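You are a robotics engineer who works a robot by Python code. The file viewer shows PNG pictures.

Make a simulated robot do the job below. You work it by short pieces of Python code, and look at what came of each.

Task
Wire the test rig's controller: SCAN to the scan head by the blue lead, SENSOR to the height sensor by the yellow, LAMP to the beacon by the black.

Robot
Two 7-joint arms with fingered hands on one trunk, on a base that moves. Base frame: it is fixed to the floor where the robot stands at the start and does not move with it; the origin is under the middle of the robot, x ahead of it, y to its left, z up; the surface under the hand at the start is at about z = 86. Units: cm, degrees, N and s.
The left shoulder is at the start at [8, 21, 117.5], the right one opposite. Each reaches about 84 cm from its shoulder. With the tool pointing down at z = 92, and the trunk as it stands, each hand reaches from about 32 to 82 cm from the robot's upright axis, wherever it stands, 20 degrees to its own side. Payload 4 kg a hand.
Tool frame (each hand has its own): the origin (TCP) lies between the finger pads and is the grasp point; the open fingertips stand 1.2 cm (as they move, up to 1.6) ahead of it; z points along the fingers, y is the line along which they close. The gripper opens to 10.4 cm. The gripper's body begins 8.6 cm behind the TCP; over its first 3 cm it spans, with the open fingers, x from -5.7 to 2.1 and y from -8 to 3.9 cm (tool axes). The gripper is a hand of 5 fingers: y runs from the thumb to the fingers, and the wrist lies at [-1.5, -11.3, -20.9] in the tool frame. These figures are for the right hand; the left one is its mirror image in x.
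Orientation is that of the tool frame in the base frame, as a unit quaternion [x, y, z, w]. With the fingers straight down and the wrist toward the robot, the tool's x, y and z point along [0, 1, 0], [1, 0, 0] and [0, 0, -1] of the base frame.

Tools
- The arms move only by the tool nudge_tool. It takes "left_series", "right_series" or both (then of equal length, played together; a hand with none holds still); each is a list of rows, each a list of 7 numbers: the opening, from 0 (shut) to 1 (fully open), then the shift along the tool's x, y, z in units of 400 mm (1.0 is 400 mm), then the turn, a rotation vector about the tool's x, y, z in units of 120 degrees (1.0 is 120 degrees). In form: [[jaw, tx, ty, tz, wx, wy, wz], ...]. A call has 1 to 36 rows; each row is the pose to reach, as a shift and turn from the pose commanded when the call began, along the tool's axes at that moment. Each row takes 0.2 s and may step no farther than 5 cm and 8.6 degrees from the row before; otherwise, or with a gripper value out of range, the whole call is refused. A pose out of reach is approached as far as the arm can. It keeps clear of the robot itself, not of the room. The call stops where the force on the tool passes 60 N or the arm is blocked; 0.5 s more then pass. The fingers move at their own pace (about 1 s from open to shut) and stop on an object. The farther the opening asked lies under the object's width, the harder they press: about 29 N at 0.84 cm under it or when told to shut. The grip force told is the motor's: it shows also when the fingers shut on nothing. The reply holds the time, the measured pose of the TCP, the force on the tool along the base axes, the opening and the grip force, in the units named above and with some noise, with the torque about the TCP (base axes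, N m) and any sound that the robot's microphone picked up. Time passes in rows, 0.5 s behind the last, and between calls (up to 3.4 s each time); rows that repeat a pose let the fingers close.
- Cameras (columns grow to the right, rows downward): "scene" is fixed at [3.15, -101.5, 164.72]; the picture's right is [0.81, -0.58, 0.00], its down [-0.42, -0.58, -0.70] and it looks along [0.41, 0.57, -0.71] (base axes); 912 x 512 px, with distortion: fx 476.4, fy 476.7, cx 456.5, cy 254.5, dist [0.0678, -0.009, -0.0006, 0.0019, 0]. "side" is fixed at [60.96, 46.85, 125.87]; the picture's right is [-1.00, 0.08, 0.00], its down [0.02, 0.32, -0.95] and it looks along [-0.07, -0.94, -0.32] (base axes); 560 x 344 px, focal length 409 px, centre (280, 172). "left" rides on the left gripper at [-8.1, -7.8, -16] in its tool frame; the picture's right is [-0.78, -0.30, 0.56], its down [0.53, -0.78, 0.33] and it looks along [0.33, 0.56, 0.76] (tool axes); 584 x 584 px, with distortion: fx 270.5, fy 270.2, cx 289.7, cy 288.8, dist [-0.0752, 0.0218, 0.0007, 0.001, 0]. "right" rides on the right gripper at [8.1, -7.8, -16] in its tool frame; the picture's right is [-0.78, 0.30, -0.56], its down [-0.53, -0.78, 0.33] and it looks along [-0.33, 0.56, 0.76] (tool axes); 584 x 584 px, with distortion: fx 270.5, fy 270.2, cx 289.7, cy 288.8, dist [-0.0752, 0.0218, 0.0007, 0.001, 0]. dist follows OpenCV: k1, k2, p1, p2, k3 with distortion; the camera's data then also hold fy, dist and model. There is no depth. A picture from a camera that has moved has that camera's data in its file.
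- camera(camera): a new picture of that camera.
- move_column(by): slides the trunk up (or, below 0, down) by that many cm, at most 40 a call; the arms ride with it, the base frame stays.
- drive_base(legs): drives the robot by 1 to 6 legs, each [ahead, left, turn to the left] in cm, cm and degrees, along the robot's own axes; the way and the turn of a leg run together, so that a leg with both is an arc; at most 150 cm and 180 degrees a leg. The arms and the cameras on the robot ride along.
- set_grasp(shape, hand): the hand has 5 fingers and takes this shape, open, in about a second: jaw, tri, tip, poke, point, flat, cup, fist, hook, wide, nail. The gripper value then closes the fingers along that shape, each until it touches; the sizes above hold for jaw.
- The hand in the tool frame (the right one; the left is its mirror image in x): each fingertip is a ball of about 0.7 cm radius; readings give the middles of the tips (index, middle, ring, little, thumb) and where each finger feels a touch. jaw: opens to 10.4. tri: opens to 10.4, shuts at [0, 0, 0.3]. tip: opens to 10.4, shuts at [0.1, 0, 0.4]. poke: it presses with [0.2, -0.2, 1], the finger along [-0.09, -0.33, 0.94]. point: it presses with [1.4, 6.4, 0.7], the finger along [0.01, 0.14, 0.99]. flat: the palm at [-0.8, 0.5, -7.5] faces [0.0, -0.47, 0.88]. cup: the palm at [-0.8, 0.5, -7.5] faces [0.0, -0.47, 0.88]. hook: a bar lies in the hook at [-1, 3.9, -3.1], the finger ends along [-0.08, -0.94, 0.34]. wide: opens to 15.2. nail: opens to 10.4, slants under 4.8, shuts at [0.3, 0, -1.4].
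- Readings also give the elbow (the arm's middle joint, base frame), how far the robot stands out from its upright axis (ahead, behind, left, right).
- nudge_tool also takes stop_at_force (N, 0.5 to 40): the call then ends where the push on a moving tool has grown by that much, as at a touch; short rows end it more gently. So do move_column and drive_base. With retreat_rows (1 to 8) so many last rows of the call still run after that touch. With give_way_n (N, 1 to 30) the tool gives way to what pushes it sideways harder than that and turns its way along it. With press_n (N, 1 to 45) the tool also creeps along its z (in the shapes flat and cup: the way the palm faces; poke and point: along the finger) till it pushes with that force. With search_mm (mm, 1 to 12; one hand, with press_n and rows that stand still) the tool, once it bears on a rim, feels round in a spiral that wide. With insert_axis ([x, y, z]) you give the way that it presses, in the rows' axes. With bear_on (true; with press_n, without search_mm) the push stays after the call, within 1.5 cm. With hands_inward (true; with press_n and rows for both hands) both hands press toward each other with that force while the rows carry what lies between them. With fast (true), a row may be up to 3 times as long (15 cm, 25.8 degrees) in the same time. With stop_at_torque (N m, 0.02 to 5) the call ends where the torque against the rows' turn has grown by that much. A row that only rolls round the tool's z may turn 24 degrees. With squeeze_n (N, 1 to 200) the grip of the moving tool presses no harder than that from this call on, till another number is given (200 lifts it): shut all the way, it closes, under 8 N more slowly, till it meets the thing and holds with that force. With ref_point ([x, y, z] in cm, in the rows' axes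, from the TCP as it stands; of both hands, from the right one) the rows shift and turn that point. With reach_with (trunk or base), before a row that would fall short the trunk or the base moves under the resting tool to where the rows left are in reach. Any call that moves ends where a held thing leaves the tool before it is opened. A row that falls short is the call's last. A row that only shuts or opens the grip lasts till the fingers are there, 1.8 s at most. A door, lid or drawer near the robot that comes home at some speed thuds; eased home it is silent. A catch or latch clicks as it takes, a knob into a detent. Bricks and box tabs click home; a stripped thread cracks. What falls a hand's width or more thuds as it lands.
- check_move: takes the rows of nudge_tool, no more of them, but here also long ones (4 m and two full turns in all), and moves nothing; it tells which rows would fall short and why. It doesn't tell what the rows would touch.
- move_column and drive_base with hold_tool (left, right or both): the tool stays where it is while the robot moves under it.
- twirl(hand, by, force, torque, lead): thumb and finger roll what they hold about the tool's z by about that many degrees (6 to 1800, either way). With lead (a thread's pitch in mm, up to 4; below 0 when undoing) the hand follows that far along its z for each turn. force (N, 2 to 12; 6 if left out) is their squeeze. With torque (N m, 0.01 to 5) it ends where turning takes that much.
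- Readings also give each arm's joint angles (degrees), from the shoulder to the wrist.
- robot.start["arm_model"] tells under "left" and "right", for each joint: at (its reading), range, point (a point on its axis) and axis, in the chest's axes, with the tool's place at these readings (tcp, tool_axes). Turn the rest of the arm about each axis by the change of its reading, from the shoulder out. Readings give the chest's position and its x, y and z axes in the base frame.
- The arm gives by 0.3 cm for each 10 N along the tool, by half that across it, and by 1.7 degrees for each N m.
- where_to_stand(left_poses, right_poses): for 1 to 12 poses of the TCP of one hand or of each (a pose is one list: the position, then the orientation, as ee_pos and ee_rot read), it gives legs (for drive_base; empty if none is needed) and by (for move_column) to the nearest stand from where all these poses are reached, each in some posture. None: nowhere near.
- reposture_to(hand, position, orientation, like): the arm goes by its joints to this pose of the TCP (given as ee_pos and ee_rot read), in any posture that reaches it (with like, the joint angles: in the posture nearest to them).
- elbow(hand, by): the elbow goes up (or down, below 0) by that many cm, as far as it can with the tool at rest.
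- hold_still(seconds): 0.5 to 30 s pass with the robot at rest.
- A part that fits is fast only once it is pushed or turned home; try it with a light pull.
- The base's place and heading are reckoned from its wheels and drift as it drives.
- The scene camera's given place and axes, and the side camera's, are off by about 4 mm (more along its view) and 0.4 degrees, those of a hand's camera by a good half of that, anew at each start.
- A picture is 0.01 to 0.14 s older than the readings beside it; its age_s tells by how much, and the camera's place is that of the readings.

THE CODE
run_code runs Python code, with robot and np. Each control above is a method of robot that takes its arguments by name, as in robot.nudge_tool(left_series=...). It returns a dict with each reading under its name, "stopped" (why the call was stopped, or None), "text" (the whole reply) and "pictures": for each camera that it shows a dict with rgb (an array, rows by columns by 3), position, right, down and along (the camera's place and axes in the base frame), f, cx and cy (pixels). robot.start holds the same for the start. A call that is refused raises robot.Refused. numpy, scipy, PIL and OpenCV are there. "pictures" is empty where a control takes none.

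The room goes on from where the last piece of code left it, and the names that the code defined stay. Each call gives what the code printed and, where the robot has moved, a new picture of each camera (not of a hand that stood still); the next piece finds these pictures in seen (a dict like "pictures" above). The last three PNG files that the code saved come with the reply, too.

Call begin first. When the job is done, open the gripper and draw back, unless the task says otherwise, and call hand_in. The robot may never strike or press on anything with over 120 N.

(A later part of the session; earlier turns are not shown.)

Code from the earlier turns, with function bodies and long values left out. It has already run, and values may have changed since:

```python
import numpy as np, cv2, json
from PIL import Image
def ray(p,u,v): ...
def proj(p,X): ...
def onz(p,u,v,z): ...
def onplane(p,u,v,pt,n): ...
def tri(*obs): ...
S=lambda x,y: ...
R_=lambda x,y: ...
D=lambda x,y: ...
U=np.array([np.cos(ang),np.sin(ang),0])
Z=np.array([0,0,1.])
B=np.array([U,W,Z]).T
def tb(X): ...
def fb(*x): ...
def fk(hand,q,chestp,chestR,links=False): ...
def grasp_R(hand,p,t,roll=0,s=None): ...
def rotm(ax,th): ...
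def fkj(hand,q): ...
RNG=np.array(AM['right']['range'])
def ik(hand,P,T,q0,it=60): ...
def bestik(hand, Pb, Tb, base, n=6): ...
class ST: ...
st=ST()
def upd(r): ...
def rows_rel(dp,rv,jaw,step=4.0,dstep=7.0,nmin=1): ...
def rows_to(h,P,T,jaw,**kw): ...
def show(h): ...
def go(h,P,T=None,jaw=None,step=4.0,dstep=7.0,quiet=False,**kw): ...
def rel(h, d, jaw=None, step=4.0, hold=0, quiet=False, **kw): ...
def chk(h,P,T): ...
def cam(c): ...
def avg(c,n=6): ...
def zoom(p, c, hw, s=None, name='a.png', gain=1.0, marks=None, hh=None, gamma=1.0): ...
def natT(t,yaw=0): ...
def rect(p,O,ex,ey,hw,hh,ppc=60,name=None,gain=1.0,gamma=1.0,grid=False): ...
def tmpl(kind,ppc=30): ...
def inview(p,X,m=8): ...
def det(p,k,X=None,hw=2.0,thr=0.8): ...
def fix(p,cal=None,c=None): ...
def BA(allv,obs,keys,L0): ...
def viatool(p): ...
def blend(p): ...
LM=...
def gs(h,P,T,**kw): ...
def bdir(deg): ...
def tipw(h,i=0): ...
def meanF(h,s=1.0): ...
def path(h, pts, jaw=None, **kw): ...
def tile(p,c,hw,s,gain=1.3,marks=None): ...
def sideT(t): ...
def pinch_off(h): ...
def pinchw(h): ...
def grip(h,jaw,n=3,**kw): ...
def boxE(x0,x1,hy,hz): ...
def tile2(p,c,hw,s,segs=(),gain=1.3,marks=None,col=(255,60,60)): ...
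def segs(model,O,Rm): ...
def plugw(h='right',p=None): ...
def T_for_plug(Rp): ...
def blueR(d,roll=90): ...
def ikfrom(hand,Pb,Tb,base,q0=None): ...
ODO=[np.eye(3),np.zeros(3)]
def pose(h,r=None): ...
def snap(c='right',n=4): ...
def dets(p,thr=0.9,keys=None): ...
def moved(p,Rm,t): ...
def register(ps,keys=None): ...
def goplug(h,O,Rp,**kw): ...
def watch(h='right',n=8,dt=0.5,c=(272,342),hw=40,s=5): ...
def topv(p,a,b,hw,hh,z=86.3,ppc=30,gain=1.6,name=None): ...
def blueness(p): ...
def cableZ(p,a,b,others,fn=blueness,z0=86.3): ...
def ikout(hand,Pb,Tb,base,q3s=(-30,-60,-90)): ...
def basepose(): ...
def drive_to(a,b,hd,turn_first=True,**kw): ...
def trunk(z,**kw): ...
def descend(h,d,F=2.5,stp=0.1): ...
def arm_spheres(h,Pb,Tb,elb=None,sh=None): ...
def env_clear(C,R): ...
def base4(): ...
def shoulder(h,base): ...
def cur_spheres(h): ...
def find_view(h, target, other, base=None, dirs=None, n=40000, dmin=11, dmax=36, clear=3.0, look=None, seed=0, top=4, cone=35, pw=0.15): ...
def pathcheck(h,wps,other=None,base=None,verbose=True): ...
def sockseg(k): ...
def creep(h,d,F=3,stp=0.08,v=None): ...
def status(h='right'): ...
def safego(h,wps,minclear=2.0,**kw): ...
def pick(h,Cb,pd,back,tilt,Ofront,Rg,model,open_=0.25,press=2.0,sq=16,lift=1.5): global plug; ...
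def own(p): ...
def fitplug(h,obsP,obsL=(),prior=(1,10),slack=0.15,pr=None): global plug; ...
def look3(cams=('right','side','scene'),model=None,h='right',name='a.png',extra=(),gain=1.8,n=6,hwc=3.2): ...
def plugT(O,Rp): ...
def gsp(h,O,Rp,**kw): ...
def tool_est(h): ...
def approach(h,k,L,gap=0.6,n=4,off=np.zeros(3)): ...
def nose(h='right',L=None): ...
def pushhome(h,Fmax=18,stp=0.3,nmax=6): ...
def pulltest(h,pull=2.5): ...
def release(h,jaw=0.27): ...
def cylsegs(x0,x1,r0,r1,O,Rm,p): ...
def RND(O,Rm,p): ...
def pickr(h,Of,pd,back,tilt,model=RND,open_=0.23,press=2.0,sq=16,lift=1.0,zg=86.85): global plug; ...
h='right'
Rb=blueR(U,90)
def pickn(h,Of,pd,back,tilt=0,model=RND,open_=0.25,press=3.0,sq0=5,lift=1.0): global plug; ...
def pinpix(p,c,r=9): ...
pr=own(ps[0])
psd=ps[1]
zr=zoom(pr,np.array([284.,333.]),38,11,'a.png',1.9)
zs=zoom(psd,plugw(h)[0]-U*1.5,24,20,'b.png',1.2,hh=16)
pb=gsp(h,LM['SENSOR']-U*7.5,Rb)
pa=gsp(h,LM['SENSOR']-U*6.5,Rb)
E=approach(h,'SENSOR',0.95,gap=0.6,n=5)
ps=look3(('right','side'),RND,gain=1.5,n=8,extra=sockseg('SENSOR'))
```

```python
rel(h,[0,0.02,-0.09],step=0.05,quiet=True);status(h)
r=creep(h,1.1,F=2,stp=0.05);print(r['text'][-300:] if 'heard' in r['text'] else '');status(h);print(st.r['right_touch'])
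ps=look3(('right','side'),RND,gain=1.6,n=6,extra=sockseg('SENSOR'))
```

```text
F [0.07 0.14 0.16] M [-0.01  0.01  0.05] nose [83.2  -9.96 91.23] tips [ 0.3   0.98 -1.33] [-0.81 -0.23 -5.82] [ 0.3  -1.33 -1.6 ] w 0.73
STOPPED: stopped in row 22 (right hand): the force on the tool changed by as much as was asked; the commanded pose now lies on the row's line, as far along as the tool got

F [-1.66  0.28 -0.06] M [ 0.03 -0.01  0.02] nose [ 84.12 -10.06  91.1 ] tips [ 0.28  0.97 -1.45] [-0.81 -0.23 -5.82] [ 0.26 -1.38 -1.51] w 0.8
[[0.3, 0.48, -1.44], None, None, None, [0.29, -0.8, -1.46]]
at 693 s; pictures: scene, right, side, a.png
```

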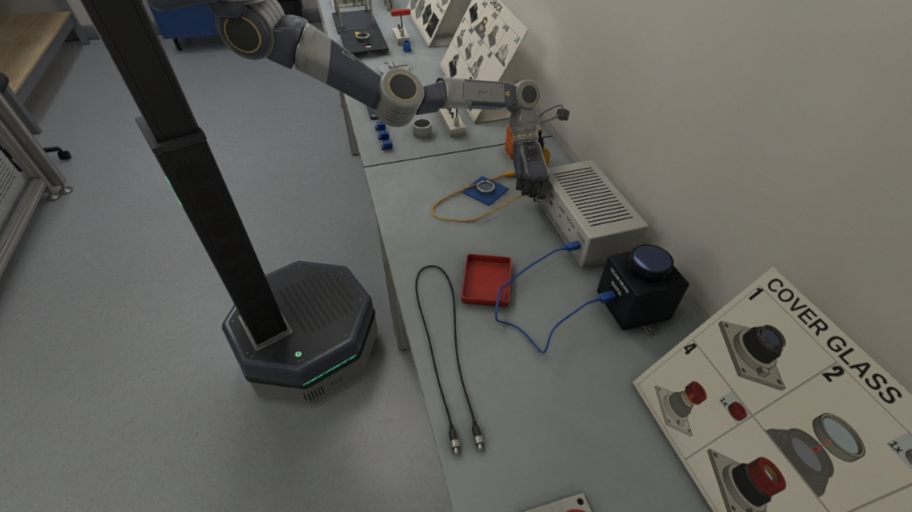

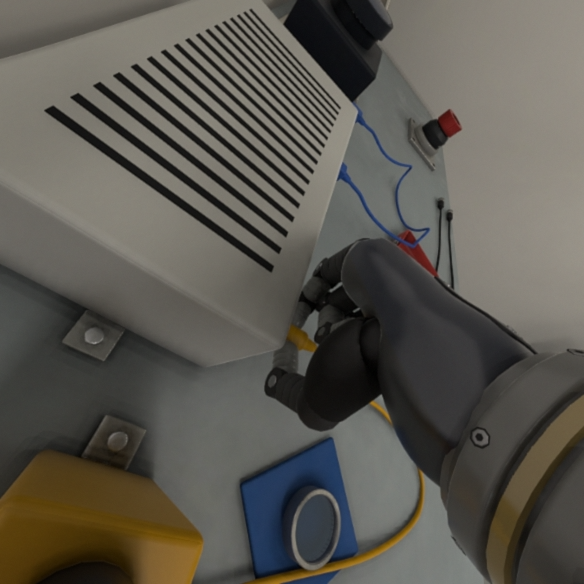

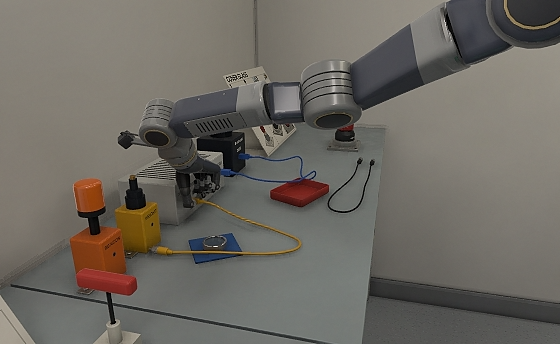

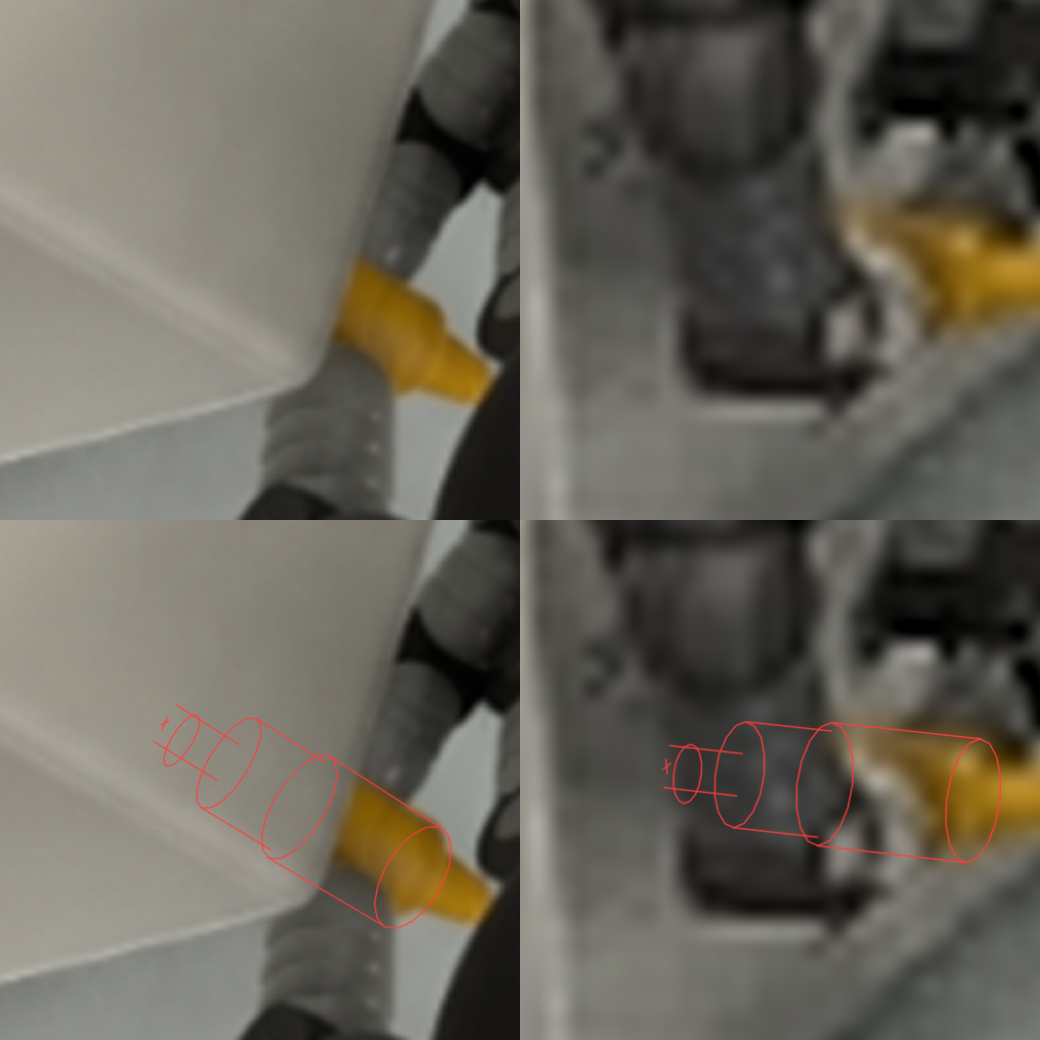

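```python
ims=[]
for k in range(2):
    r=creep(h,0.15,F=3,stp=0.03);print(r['text'][-200:] if 'heard' in r['text'] else '');status(h)
    p=own(snap(h,3));ims.append(np.vstack([tile2(p,np.array([298.,342.]),30,8,RND(*plugw(h),p),gain=1.8),tile2(snap('side',6),LM['SENSOR']-U*2.5,16,15,gain=1.6)]))
Image.fromarray(np.hstack(ims)).save('b.png')
```

```text
F [-3.1   0.42  0.07] M [ 0.04 -0.04  0.01] nose [ 84.19 -10.07  91.14] tips [ 0.28  0.97 -1.45] [-0.81 -0.23 -5.82] [ 0.26 -1.38 -1.51] w 0.8

F [-5.33  0.5   0.19] M [ 0.01 -0.1   0.06] nose [ 84.33 -10.14  91.03] tips [ 0.39  0.98 -1.29] [-0.81 -0.23 -5.82] [ 0.26 -1.38 -1.51] w 0.76
at 697 s; pictures: scene, side, b.png
```

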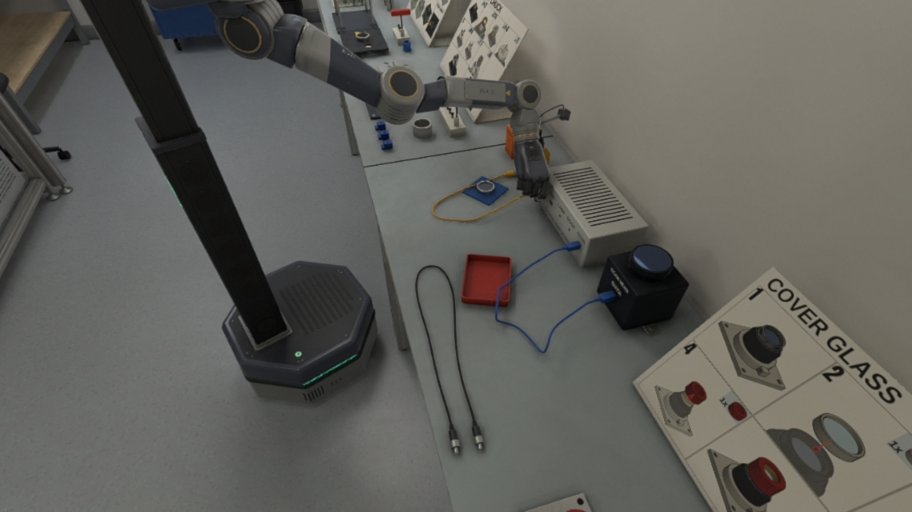

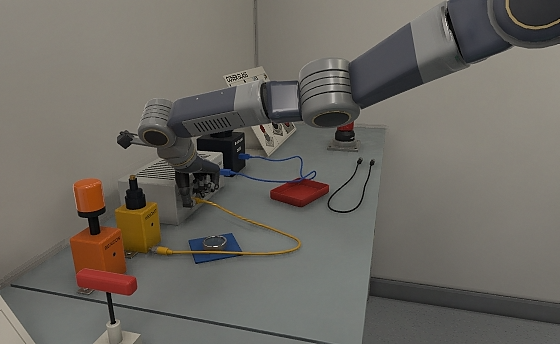

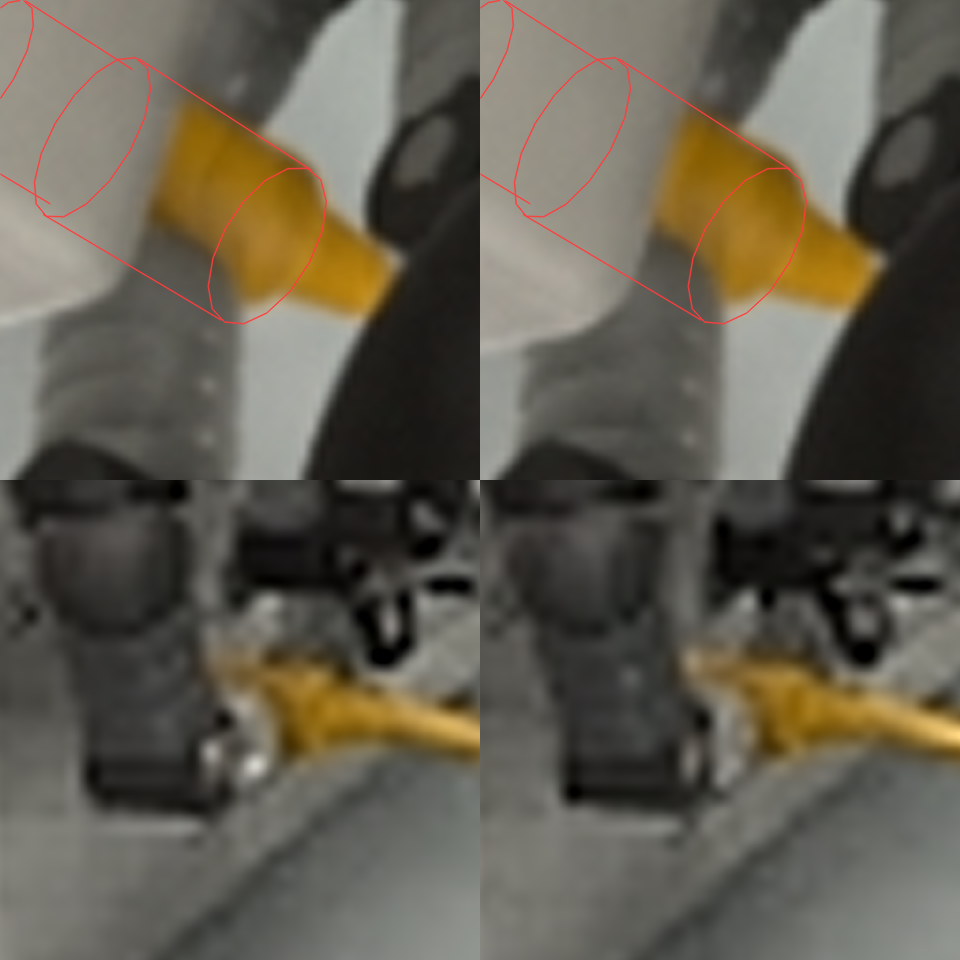

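```python
grip(h,0,n=3,squeeze_n=12)
ims=[]
for k in range(3):
    r=creep(h,0.2,F=5,stp=0.04);hd='heard' in r['text'];print(r['text'][-200:] if hd else '');status(h);hd|='heard' in st.r['text']
    p=own(snap(h,3));ims.append(np.vstack([tile2(p,np.array([298.,342.]),30,8,RND(*plugw(h),p),gain=1.8),tile2(snap('side',6),LM['SENSOR']-U*2.5,16,15,gain=1.6)]))
    if hd or r.get('stopped') or st.r['right_width']<0.4: break
Image.fromarray(np.hstack(ims)).save('b.png')
```

```text
w 0.75 g 12.2 tips [0.52, 1.03, -1.38] [-0.81, -0.23, -5.82] [0.3, -1.28, -1.49] touch [[0.44, 0.52, -1.38], None, None, None, [0.36, -0.91, -1.49]] F [-5.24  0.34  0.2 ]

F [-6.36  0.19  0.01] M [-0.01 -0.12  0.01] nose [ 84.38 -10.06  90.99] tips [ 0.52  1.03 -1.38] [-0.81 -0.23 -5.82] [ 0.3  -1.28 -1.49] w 0.74

F [-9.9   1.31  0.23] M [-0.01 -0.14  0.05] nose [ 84.46 -10.08  90.95] tips [ 0.35  1.05 -1.41] [-0.81 -0.23 -5.82] [ 0.33 -1.44 -1.6 ] w 0.72

F [-12.29   1.62   0.16] M [-0.04 -0.19  0.04] nose [ 84.64 -10.06  91.05] tips [ 0.43  1.08 -1.35] [-0.81 -0.23 -5.82] [ 0.33 -1.44 -1.6 ] w 0.72
at 704 s; pictures: scene, side, b.png
```

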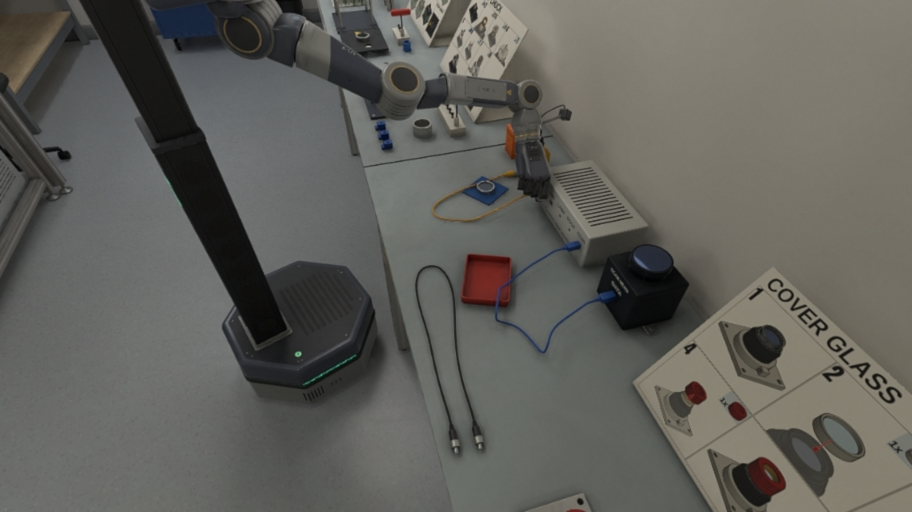

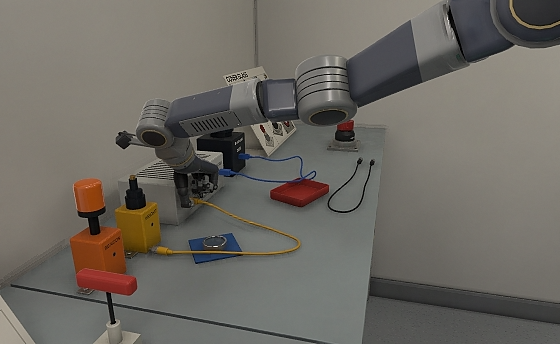

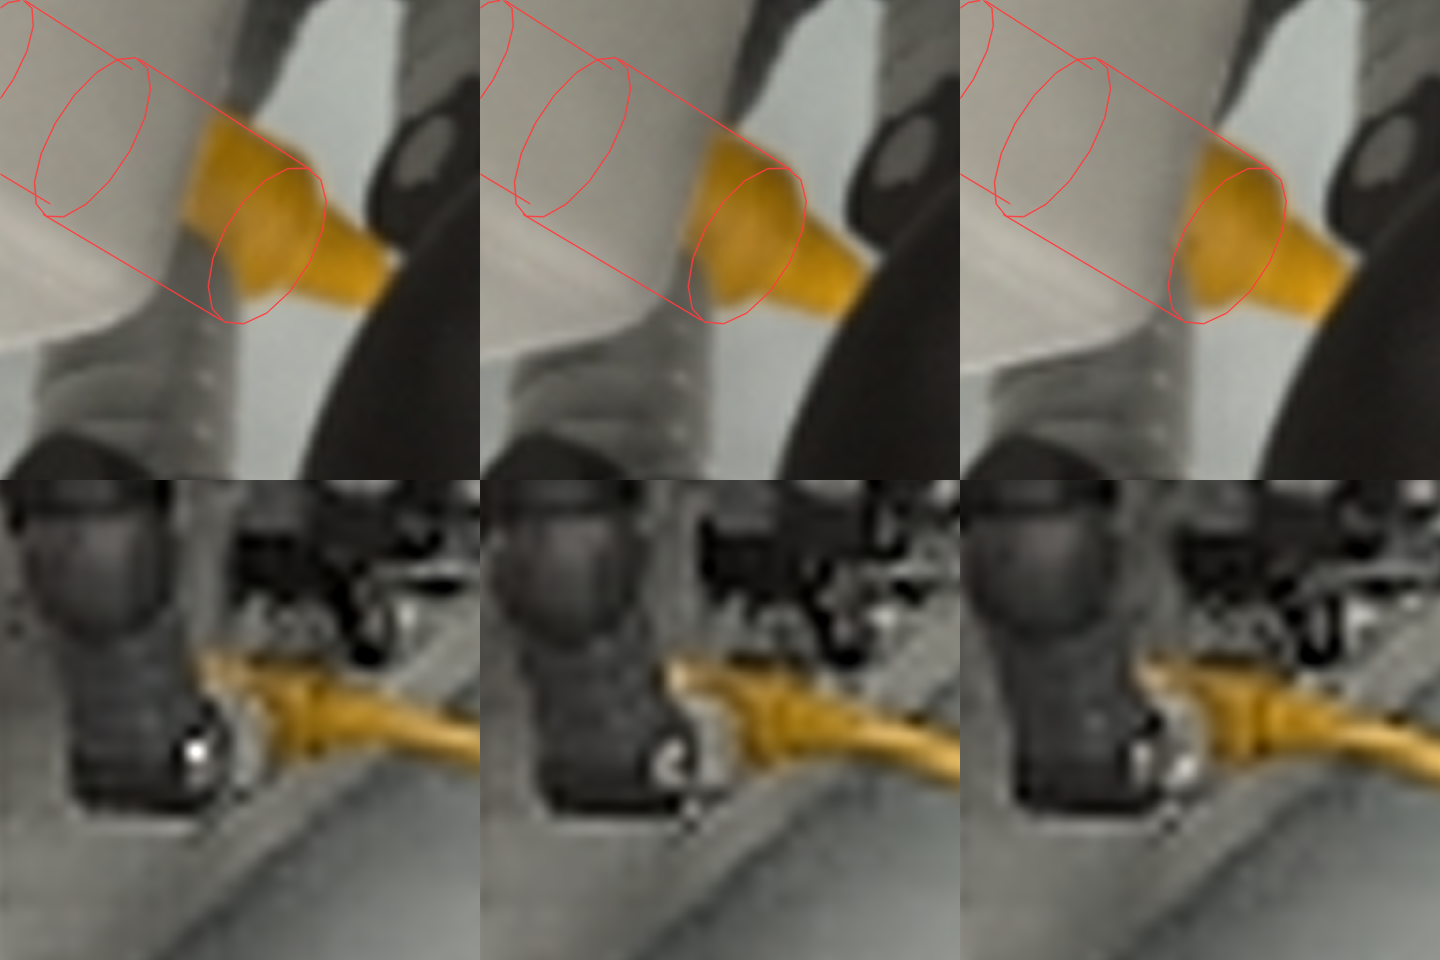

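```python
ims=[]
for k in range(3):
    r=creep(h,0.17,F=5,stp=0.04);hd='heard' in r['text'];print(r['text'][-200:] if hd else '');status(h);hd|='heard' in st.r['text']
    p=own(snap(h,3));ims.append(np.vstack([tile2(p,np.array([298.,342.]),30,8,RND(*plugw(h),p),gain=1.8),tile2(snap('side',6),LM['SENSOR']-U*2.5,16,15,gain=1.6)]))
    if hd or r.get('stopped') or st.r['right_width']<0.4 or tb(st.r['right_mean force'])[0]<-17: break
Image.fromarray(np.hstack(ims)).save('b.png')
```

```text
>> heard: snap
 heading: [19.62, 20.65, -0.1]
stands out: [62.3, 27.0, 55.9, 63.3]
chest position: [19.79, 20.5, 128.91]
chest axes: [[1.0, -0.0065, -0.001], [0.0065, 1.0, -0.0007], [0.001, 0.0007, 1.0]]
heard: snap
F [-8.46  1.29 -0.17] M [ 0.01 -0.08  0.08] nose [84.94 -9.94 90.96] tips [ 0.35  0.84 -1.37] [-0.81 -0.23 -5.82] [ 0.38 -1.41 -1.49] w 0.72
at 706 s; pictures: scene, right, side, b.png
```

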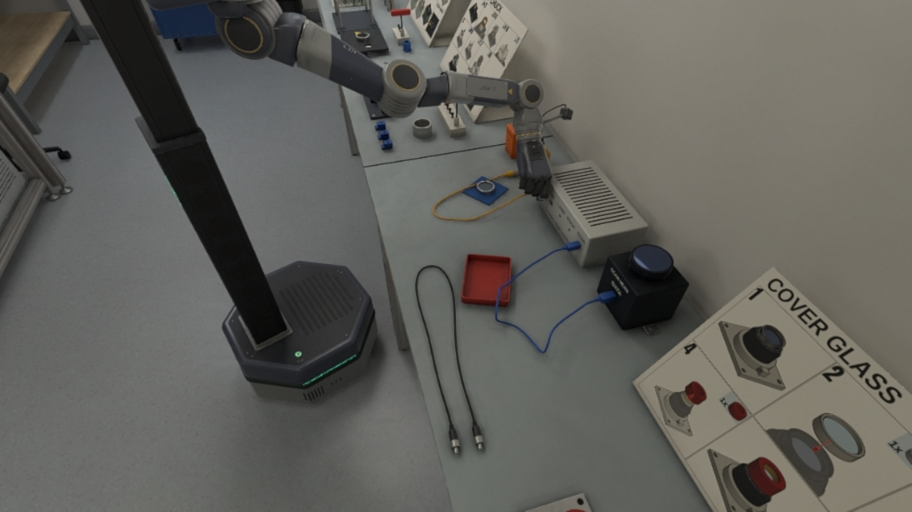

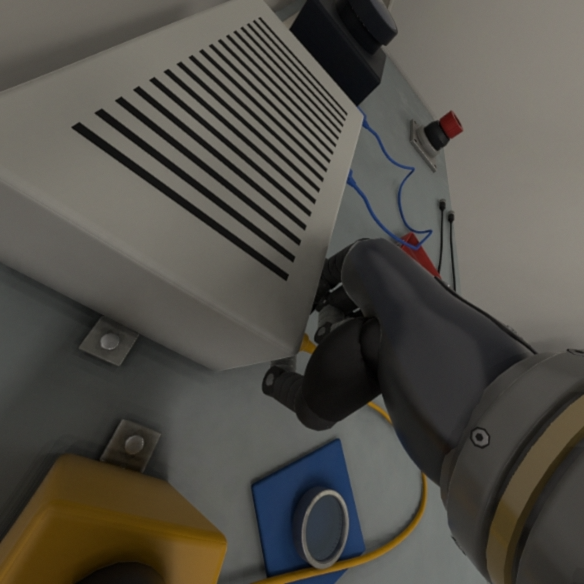

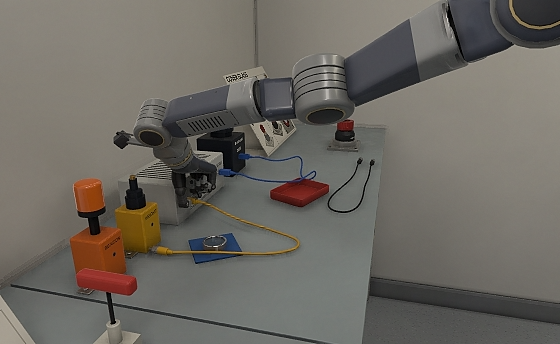

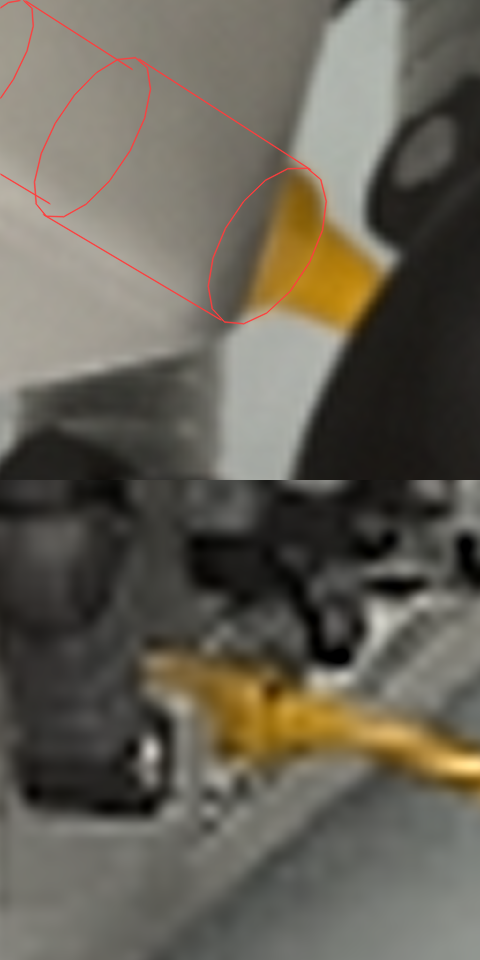

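```python
pulltest(h)
release(h)
p=gs(h,fb(74.3,-15,97),grasp_R(h,U,0))
topv(p,80,-4,12,7,z=91.06,ppc=45,name='b.png')
q=snap('scene',4);topv(q,68,-8,28,20,z=86.3,ppc=16,name='c.png')
```

```text
F [-0.52  2.15 -0.3 ] M [-0.03  0.01  0.04] nose [84.96 -9.89 91.01] tips [ 0.42  0.95 -1.41] [-0.83 -0.22 -5.88] [ 0.38 -1.41 -1.49] w 0.71
F [2.26 1.7  0.38] M [-0.03  0.01  0.04] nose [ 84.78 -10.04  90.96] tips [ 0.42  0.95 -1.41] [-0.83 -0.22 -5.88] [ 0.38 -1.41 -1.49] w 0.71
F [ 3.44  1.8  -0.89] M [-0.04  0.06 -0.01] nose [ 84.8  -10.04  90.97] tips [ 0.42  0.95 -1.41] [-0.83 -0.22 -5.88] [ 0.38 -1.41 -1.49] w 0.72
w 2.8 g 0.0 tips [0.19, 2.11, -1.44] [-0.83, -0.41, -4.68] [0.3, -2.13, -1.44] touch None F [0.69 0.48 0.06]
right bench [ 76.98 -10.21  98.05] F [-0.99  0.39  0.3 ] w 2.8 g 0.1 q [52.7, 65.9, -64.8, 52.6, 19.1, -103.8, 97.9] elb [ 47.49  -8.01 116.09]
right bench [ 74.21 -15.03  96.9 ] F [0.02 0.85 0.4 ] w 2.8 g 0.0 q [64.1, 61.4, -65.7, 61.8, 16.7, -99.8, 94.3] elb [ 43.36 -10.92 114.13]
at 720 s; pictures: scene, right, side, b.png, c.png
```

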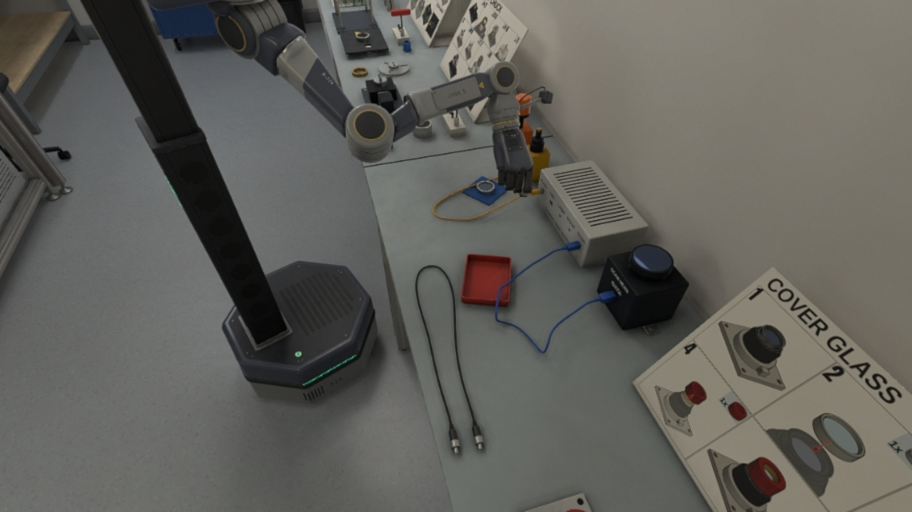

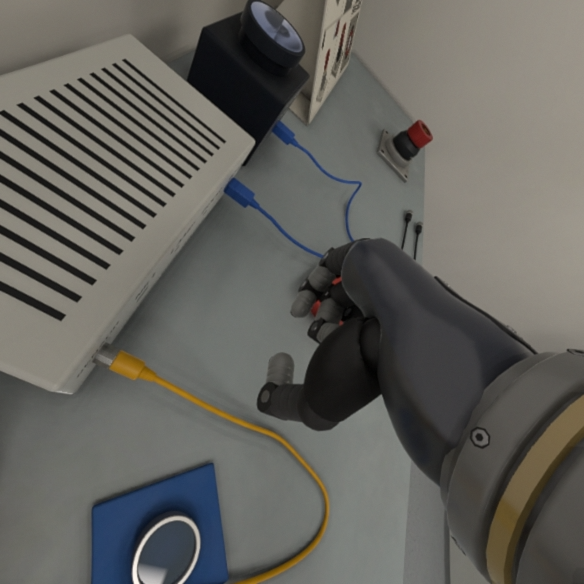

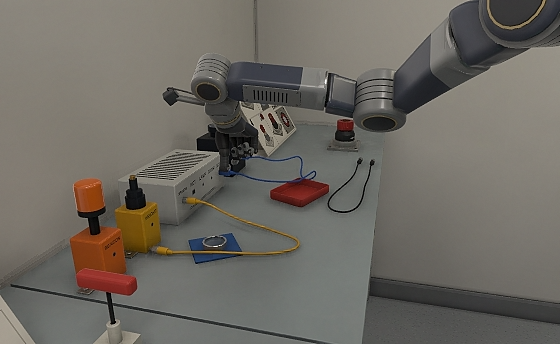

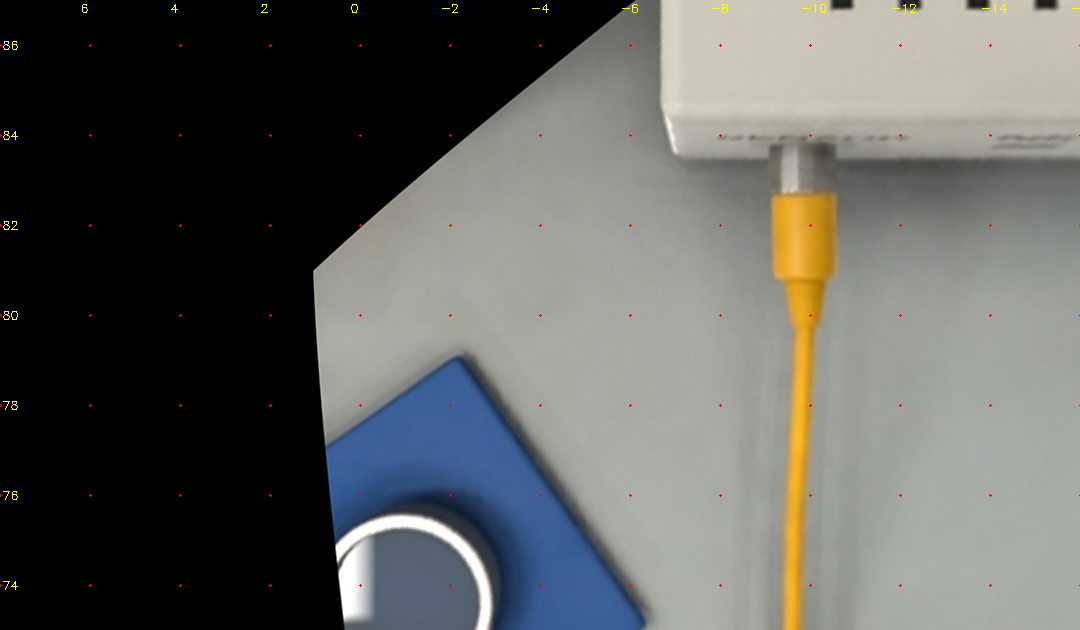

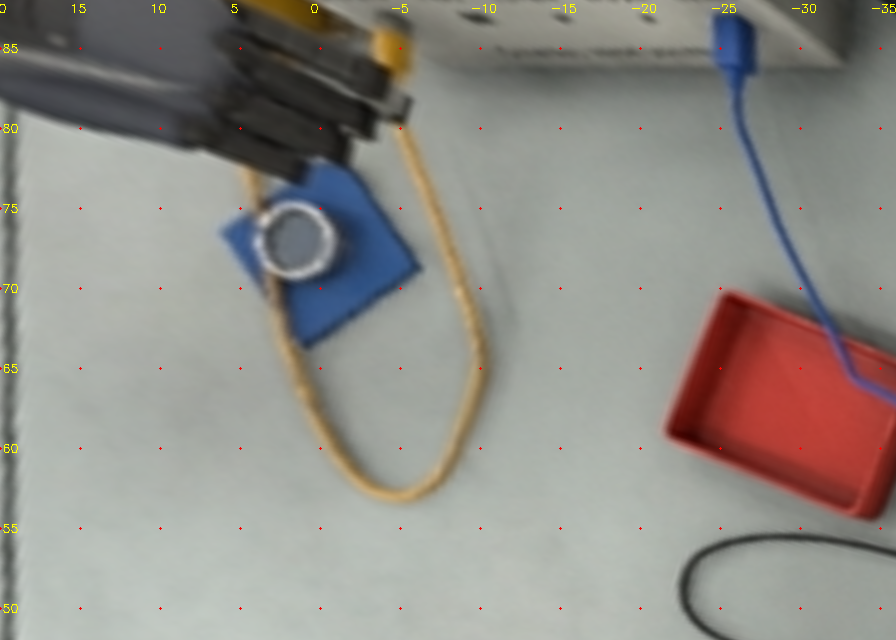

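```python
p=gs(h,fb(71.5,-3,96),grasp_R(h,U,7))
register([p],keys=['HEIGHT'])
p=snap(h,6)
topv(p,79,2,7,7,z=86.78,ppc=60,name='b.png')
zoom(snap('side',8),fb(81,3,87),30,14,'c.png',1.5);
```

```text
right bench [71.57 -3.07 96.25] F [0.3  0.64 0.2 ] w 2.8 g 0.1 q [60.3, 52.9, -69.8, 80.7, 11.7, -110.6, 111.7] elb [ 42.62  -8.23 110.2 ]
reg [ 0.02 -0.17 -0.    0.  ] rms 4.788064855940935e-10 [['HEIGHT']]
c.png origin 136 216 scale 14
at 722 s; pictures: scene, right, side, b.png, c.png
```

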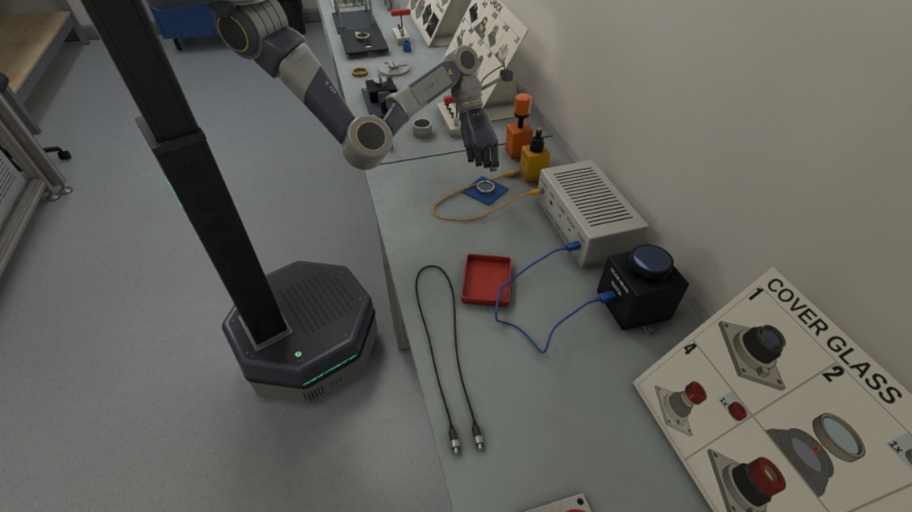

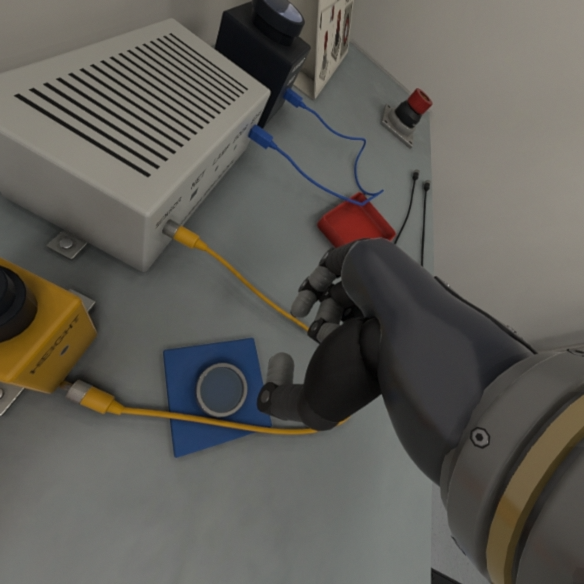

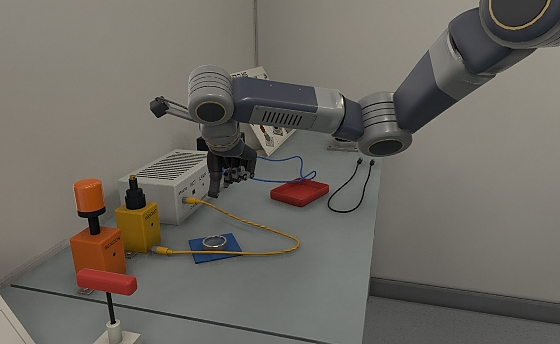

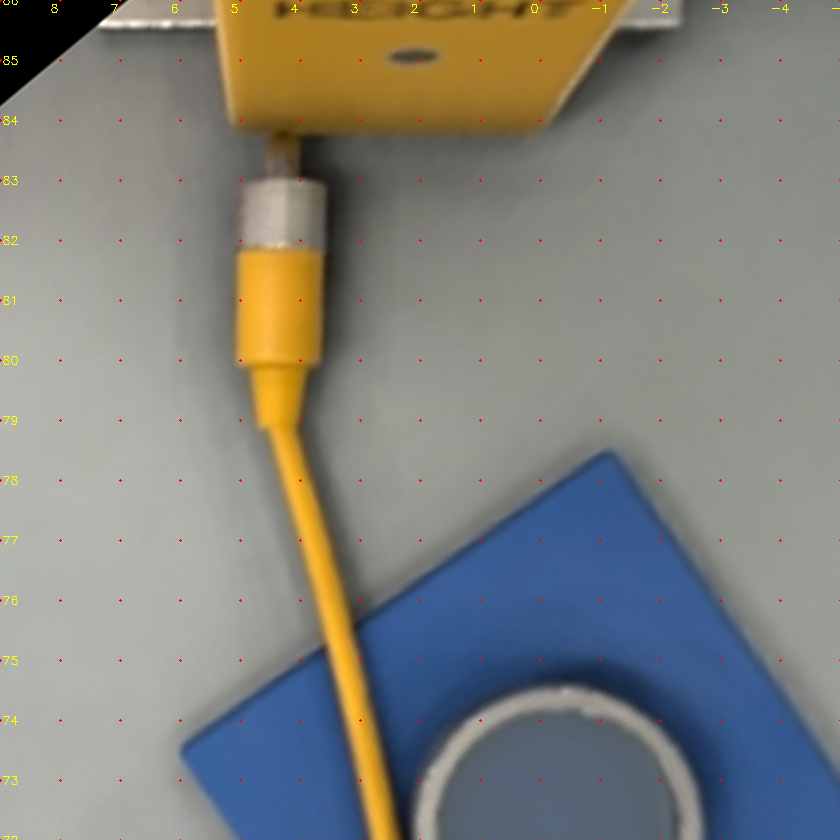

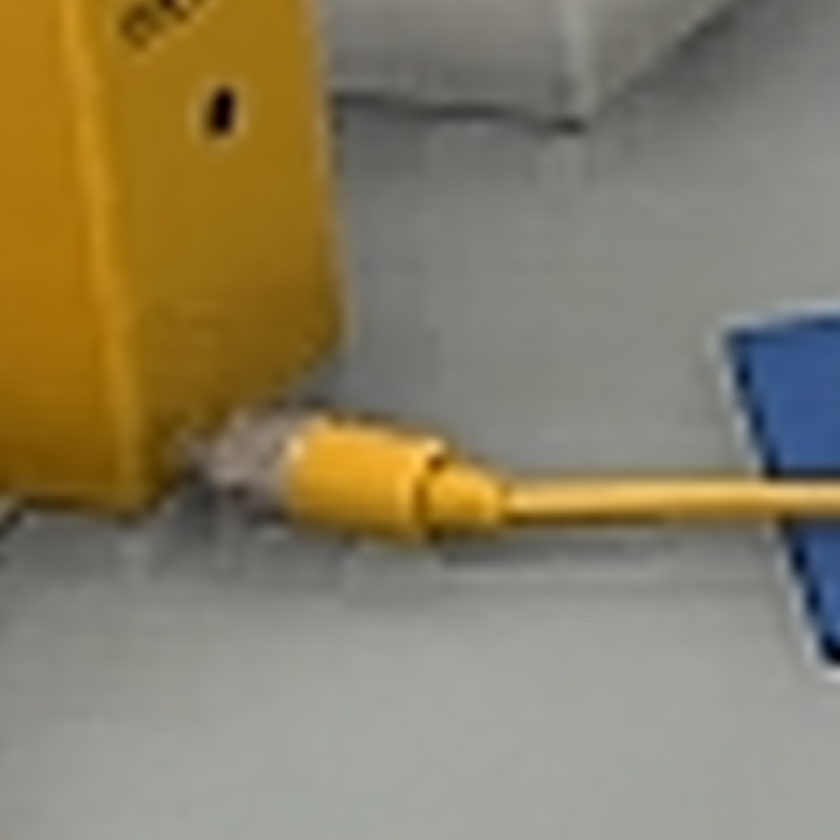

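```python
ps_=snap('side',2)
for uv,z in[((255,123),86),((386,125),86),((400,297),0),((555,326),0)]:
    try: print(uv,tb(onz(ps_,*uv,z)))
    except Exception as e: print(e)
print(st.r['left_joint angles'],st.r['right_joint angles'],st.r['stands out'])
PL,TL=pose('left');b4=base4();Rb4=rotm(Z,np.radians(b4[2]))
print(Rb4.T@(tb(PL)-[b4[0],b4[1],b4[3]]),'\n',Rb4.T@B.T@TL, Rb4.T@(tb(ODO[0]@np.array(st.r['left_elbow'])+ODO[1])-[b4[0],b4[1],b4[3]]))
Tl=B.T@grasp_R('left',U,0)
for base in [(11.5,-33,-20,129),(12,-30,-20,129),(13,-36,-20,129),(12,-33,-20,125),(13,-27,-20,127),(13,-33,-10,127)]:
    o=[]
    for Pb in [(80.7,4.3,85.2),(74,3,90),(81.6,2.5,89.5),(72,0,96)]:
        q,e,m,el=ikfrom('left',np.array(Pb),Tl,base,q0=np.array([54,57,-67,50,15,-95,102])*[-1,-1,-1,1,-1,1,-1]);o.append((float(e),m))
    print(base,o,q,el)
print(RNG if not isinstance(RNG,dict) else RNG)
```

```text
(255, 123) [ 100.92 -111.92   86.  ]
(386, 125) [  42.49 -122.58   86.  ]
(400, 297) [  28.73 -118.53    0.  ]
(555, 326) [ -38.6  -114.25    0.  ]
[94.6, 80.2, -36.1, 115.4, 92.0, -107.8, 16.1] [60.3, 52.9, -69.8, 80.7, 11.7, -110.6, 111.7] [50.8, 27.0, 55.8, 54.0]
[32.47 38.88 -4.41] 
 [[-0.01  1.   -0.  ]
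 [ 1.    0.01  0.  ]
 [ 0.   -0.   -1.  ]] [ 4.67 49.9  -6.65]
(11.5, -33, -20, 129) [(47.64, 0), (39.02, 0), (48.82, 0), (37.36, 0)] [-107.  -66.   70.   76.   60. -104. -172.] [ 41.   8. 117.]
(12, -30, -20, 129) [(47.23, 0), (38.5, 0), (48.63, 0), (37.04, 0)] [-107.  -66.   72.   77.   60. -107. -172.] [ 42.  11. 117.]
(13, -36, -20, 129) [(45.71, 0), (37.54, 0), (46.61, 0), (35.74, 0)] [-107.  -66.   68.   78.   60. -102. -172.] [ 43.   5. 117.]
(12, -33, -20, 125) [(46.78, 0), (38.8, 0), (48.46, 0), (37.67, 0)] [-107.  -66.   75.   79.   61. -111. -172.] [ 42.   8. 113.]
(13, -27, -20, 127) [(46.24, 0), (37.74, 0), (48.14, 0), (36.77, 0)] [-107.  -66.   76.   81.   61. -113. -172.] [ 43.  13. 115.]
(13, -33, -10, 127) [(55.03, 0), (46.69, 0), (57.44, 0), (46.16, 0)] [-107.  -66.   76.   77.   60. -114. -172.] [ 35.  12. 115.]
[[-107.  107.]
 [ -66.  124.]
 [-147.  147.]
 [   2.  147.]
 [-164.  164.]
 [-115.  115.]
 [-172.  172.]]
at 722 s; pictures: none, as the robot has not moved
```

```python
go('right',fb(66,-8,104),grasp_R('right',bdir(40),0),quiet=True)
drive_to(-18,5,0,turn_first=False);show('right');show('left')
b4=base4();print(b4)
Tn=np.array([[0,1,0],[1,0,0],[0,0,-1.]])
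for Pr in [(22,-32,-50),(26,-30,-50),(26,-30,-45),(20,-34,-55),(28,-26,-48)]:
    for pit in(0,20,40):
        Tb=rotm(np.array([0,1.,0]),np.radians(-pit))@Tn
        q,e,m,el=ikfrom('right',np.array(Pr,float),Tb,(0,0,0,0),q0=[100,10,-30,100,30,-40,0]);print(Pr,pit,q,e,m,el)
```

```text
base [-18.58   4.82  -0.48] chest z 129.18
right bench [ 21.02 -45.73 103.83] F [-0.02  0.95  0.4 ] w 2.8 g 0.1 q [87.6, 59.4, -75.5, 106.4, 25.6, -100.1, 69.5] elb [-12.06 -41.79 113.28]
left bench [ 14.05  43.76 124.68] F [0.3  0.64 0.5 ] w 1.22 g 0.1 q [94.6, 80.0, -36.3, 115.5, 91.7, -107.7, 16.0] elb [-13.46  54.75 122.37]
(np.float64(-18.581030644707152), np.float64(4.824701463295563), np.float64(-0.4846454334325748), 129.18)
(22, -32, -50) 0 [ 64. -30.   7. 108.  41. -69. -82.] 0.0 36 [  1.  -5. -25.]
(22, -32, -50) 20 [  63.  -31.   19.   97.   71.  -73. -106.] 0.0 35 [  0.  -5. -25.]
(22, -32, -50) 40 [  57.  -27.   29.   78.   93.  -85. -124.] 0.0 30 [  0.  -8. -26.]
(26, -30, -50) 0 [ 64. -31.  -3. 108.  34. -63. -74.] 0.0 35 [  0.  -5. -25.]
(26, -30, -50) 20 [  64.  -33.    9.   99.   69.  -64. -103.] 0.0 33 [  0.  -4. -24.]
(26, -30, -50) 40 [  62.  -29.   18.   81.   93.  -77. -124.] 0.0 37 [  1.  -6. -25.]
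(26, -30, -45) 0 [ 64. -32.  -3. 118.  32. -70. -68.] 0.0 29 [ -0.  -5. -25.]
(26, -30, -45) 20 [ 64. -36.  10. 110.  66. -68. -95.] 0.0 30 [ -0.  -3. -23.]
(26, -30, -45) 40 [  62.  -34.   18.   94.   93.  -77. -116.] 0.0 32 [ -0.  -4. -24.]
(20, -34, -55) 0 [ 64. -26.  12.  96.  45. -67. -91.] 0.0 40 [  2.  -7. -26.]
(20, -34, -55) 20 [  62.  -24.   25.   83.   71.  -75. -115.] 0.0 40 [  2.  -8. -27.]
(20, -34, -55) 40 [  53.  -17.   42.   61.   86.  -91. -132.] 0.0 24 [  3. -12. -28.]
(28, -26, -48) 0 [ 63. -36. -11. 114.  27. -59. -65.] 0.0 30 [ -1.  -4. -23.]
(28, -26, -48) 20 [  64.  -41.    2.  106.   67.  -57. -100.] 0.0 25 [ -1.  -2. -22.]
(28, -26, -48) 40 [  65.  -37.    9.   89.   94.  -72. -125.] 0.0 29 [ -0.  -3. -23.]
at 727 s; pictures: scene, right, left, side
```

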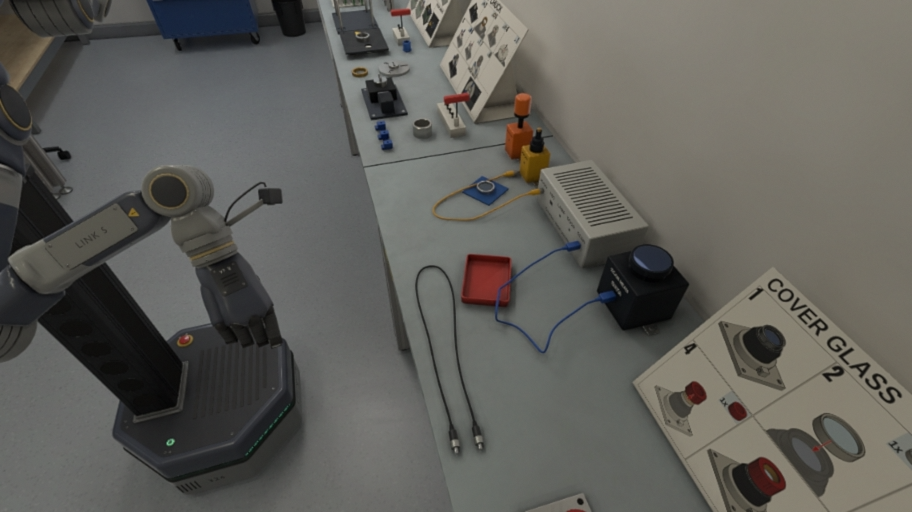

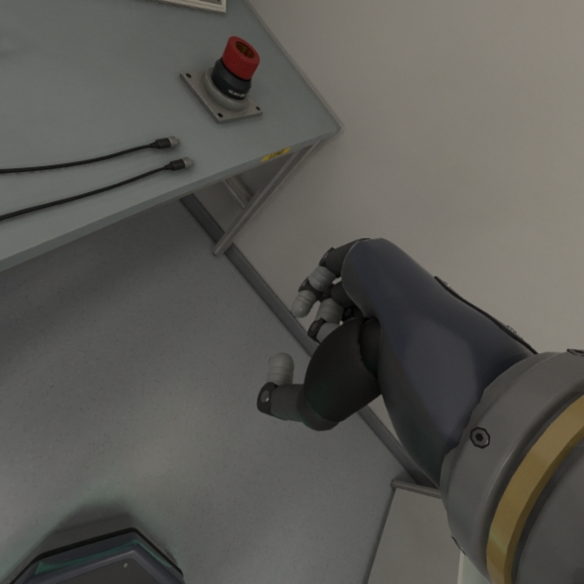

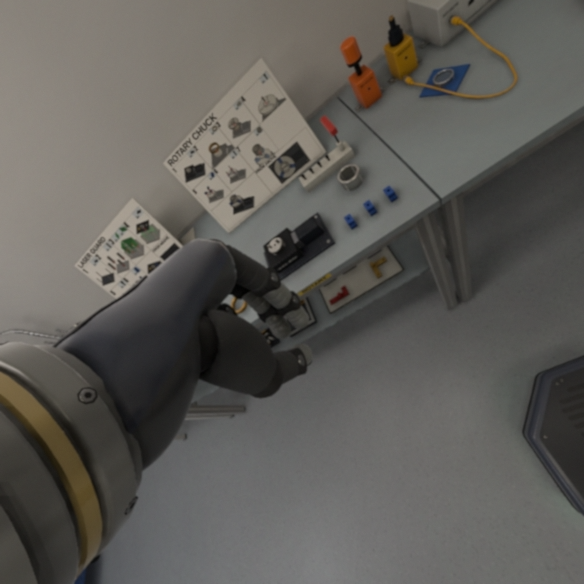

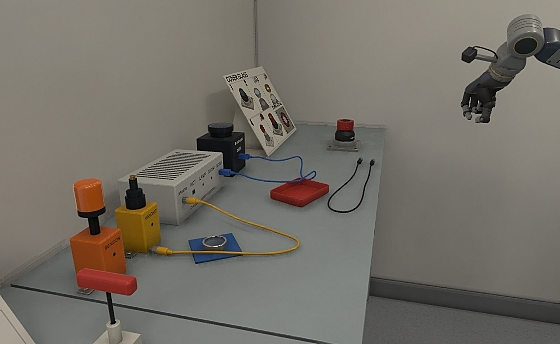

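```python
def brel(Pr,Tr):
    b4=base4();Rb4=rotm(Z,np.radians(b4[2]));return B@(Rb4@np.array(Pr,float)+[b4[0],b4[1],b4[3]]),B@Rb4@Tr
Pp,Tpk=brel((27,-32,-50),rotm(np.array([0,1.,0]),np.radians(-10))@Tn)
pathcheck('right',[(Pp,Tpk)])
print(robot.check_move(right_series=rows_to('right',Pp,Tpk,st.jaw['right'])[:36])['text'][:500])
# left: mirror of the right's working pose
Pl,Tl=brel((44,42,-22),B.T@grasp_R('left',bdir(-30),0))
pathcheck('left',[(Pl,Tl)])
print(robot.check_move(left_series=rows_to('left',Pl,Tl,st.jaw['left'])[:36])['text'][:500])
```

```text
to [  8. -27.  79.] env 25.7 (0, 'table') arm 48.5 margin 0 err 14.83 q [ 107.   69. -147.  106.  -61.  -27.  117.]
every row is in reach
right fingertips at the last pose, as now bent (base frame): [[-0.2, -29.0, 80.8], [-3.3, -28.9, 83.7], [-4.4, -30.3, 84.4], [-5.0, -31.2, 85.0], [-4.1, -27.4, 80.2]]
to [ 26.  46. 107.] env 21.4 (0, 'left_items') arm 49.8 margin 12 err 0.00 q [ 76.  84. -88. 109.  48. -95.  90.]
every row is in reach
left fingertips at the last pose, as now bent (base frame): [[41.7, 35.0, 106.8], [40.7, 36.4, 106.8], [38.2, 36.3, 112.7], [37.3, 37.2, 113.4], [39.3, 34.0, 107.0]]
at 727 s; pictures: scene, side
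```

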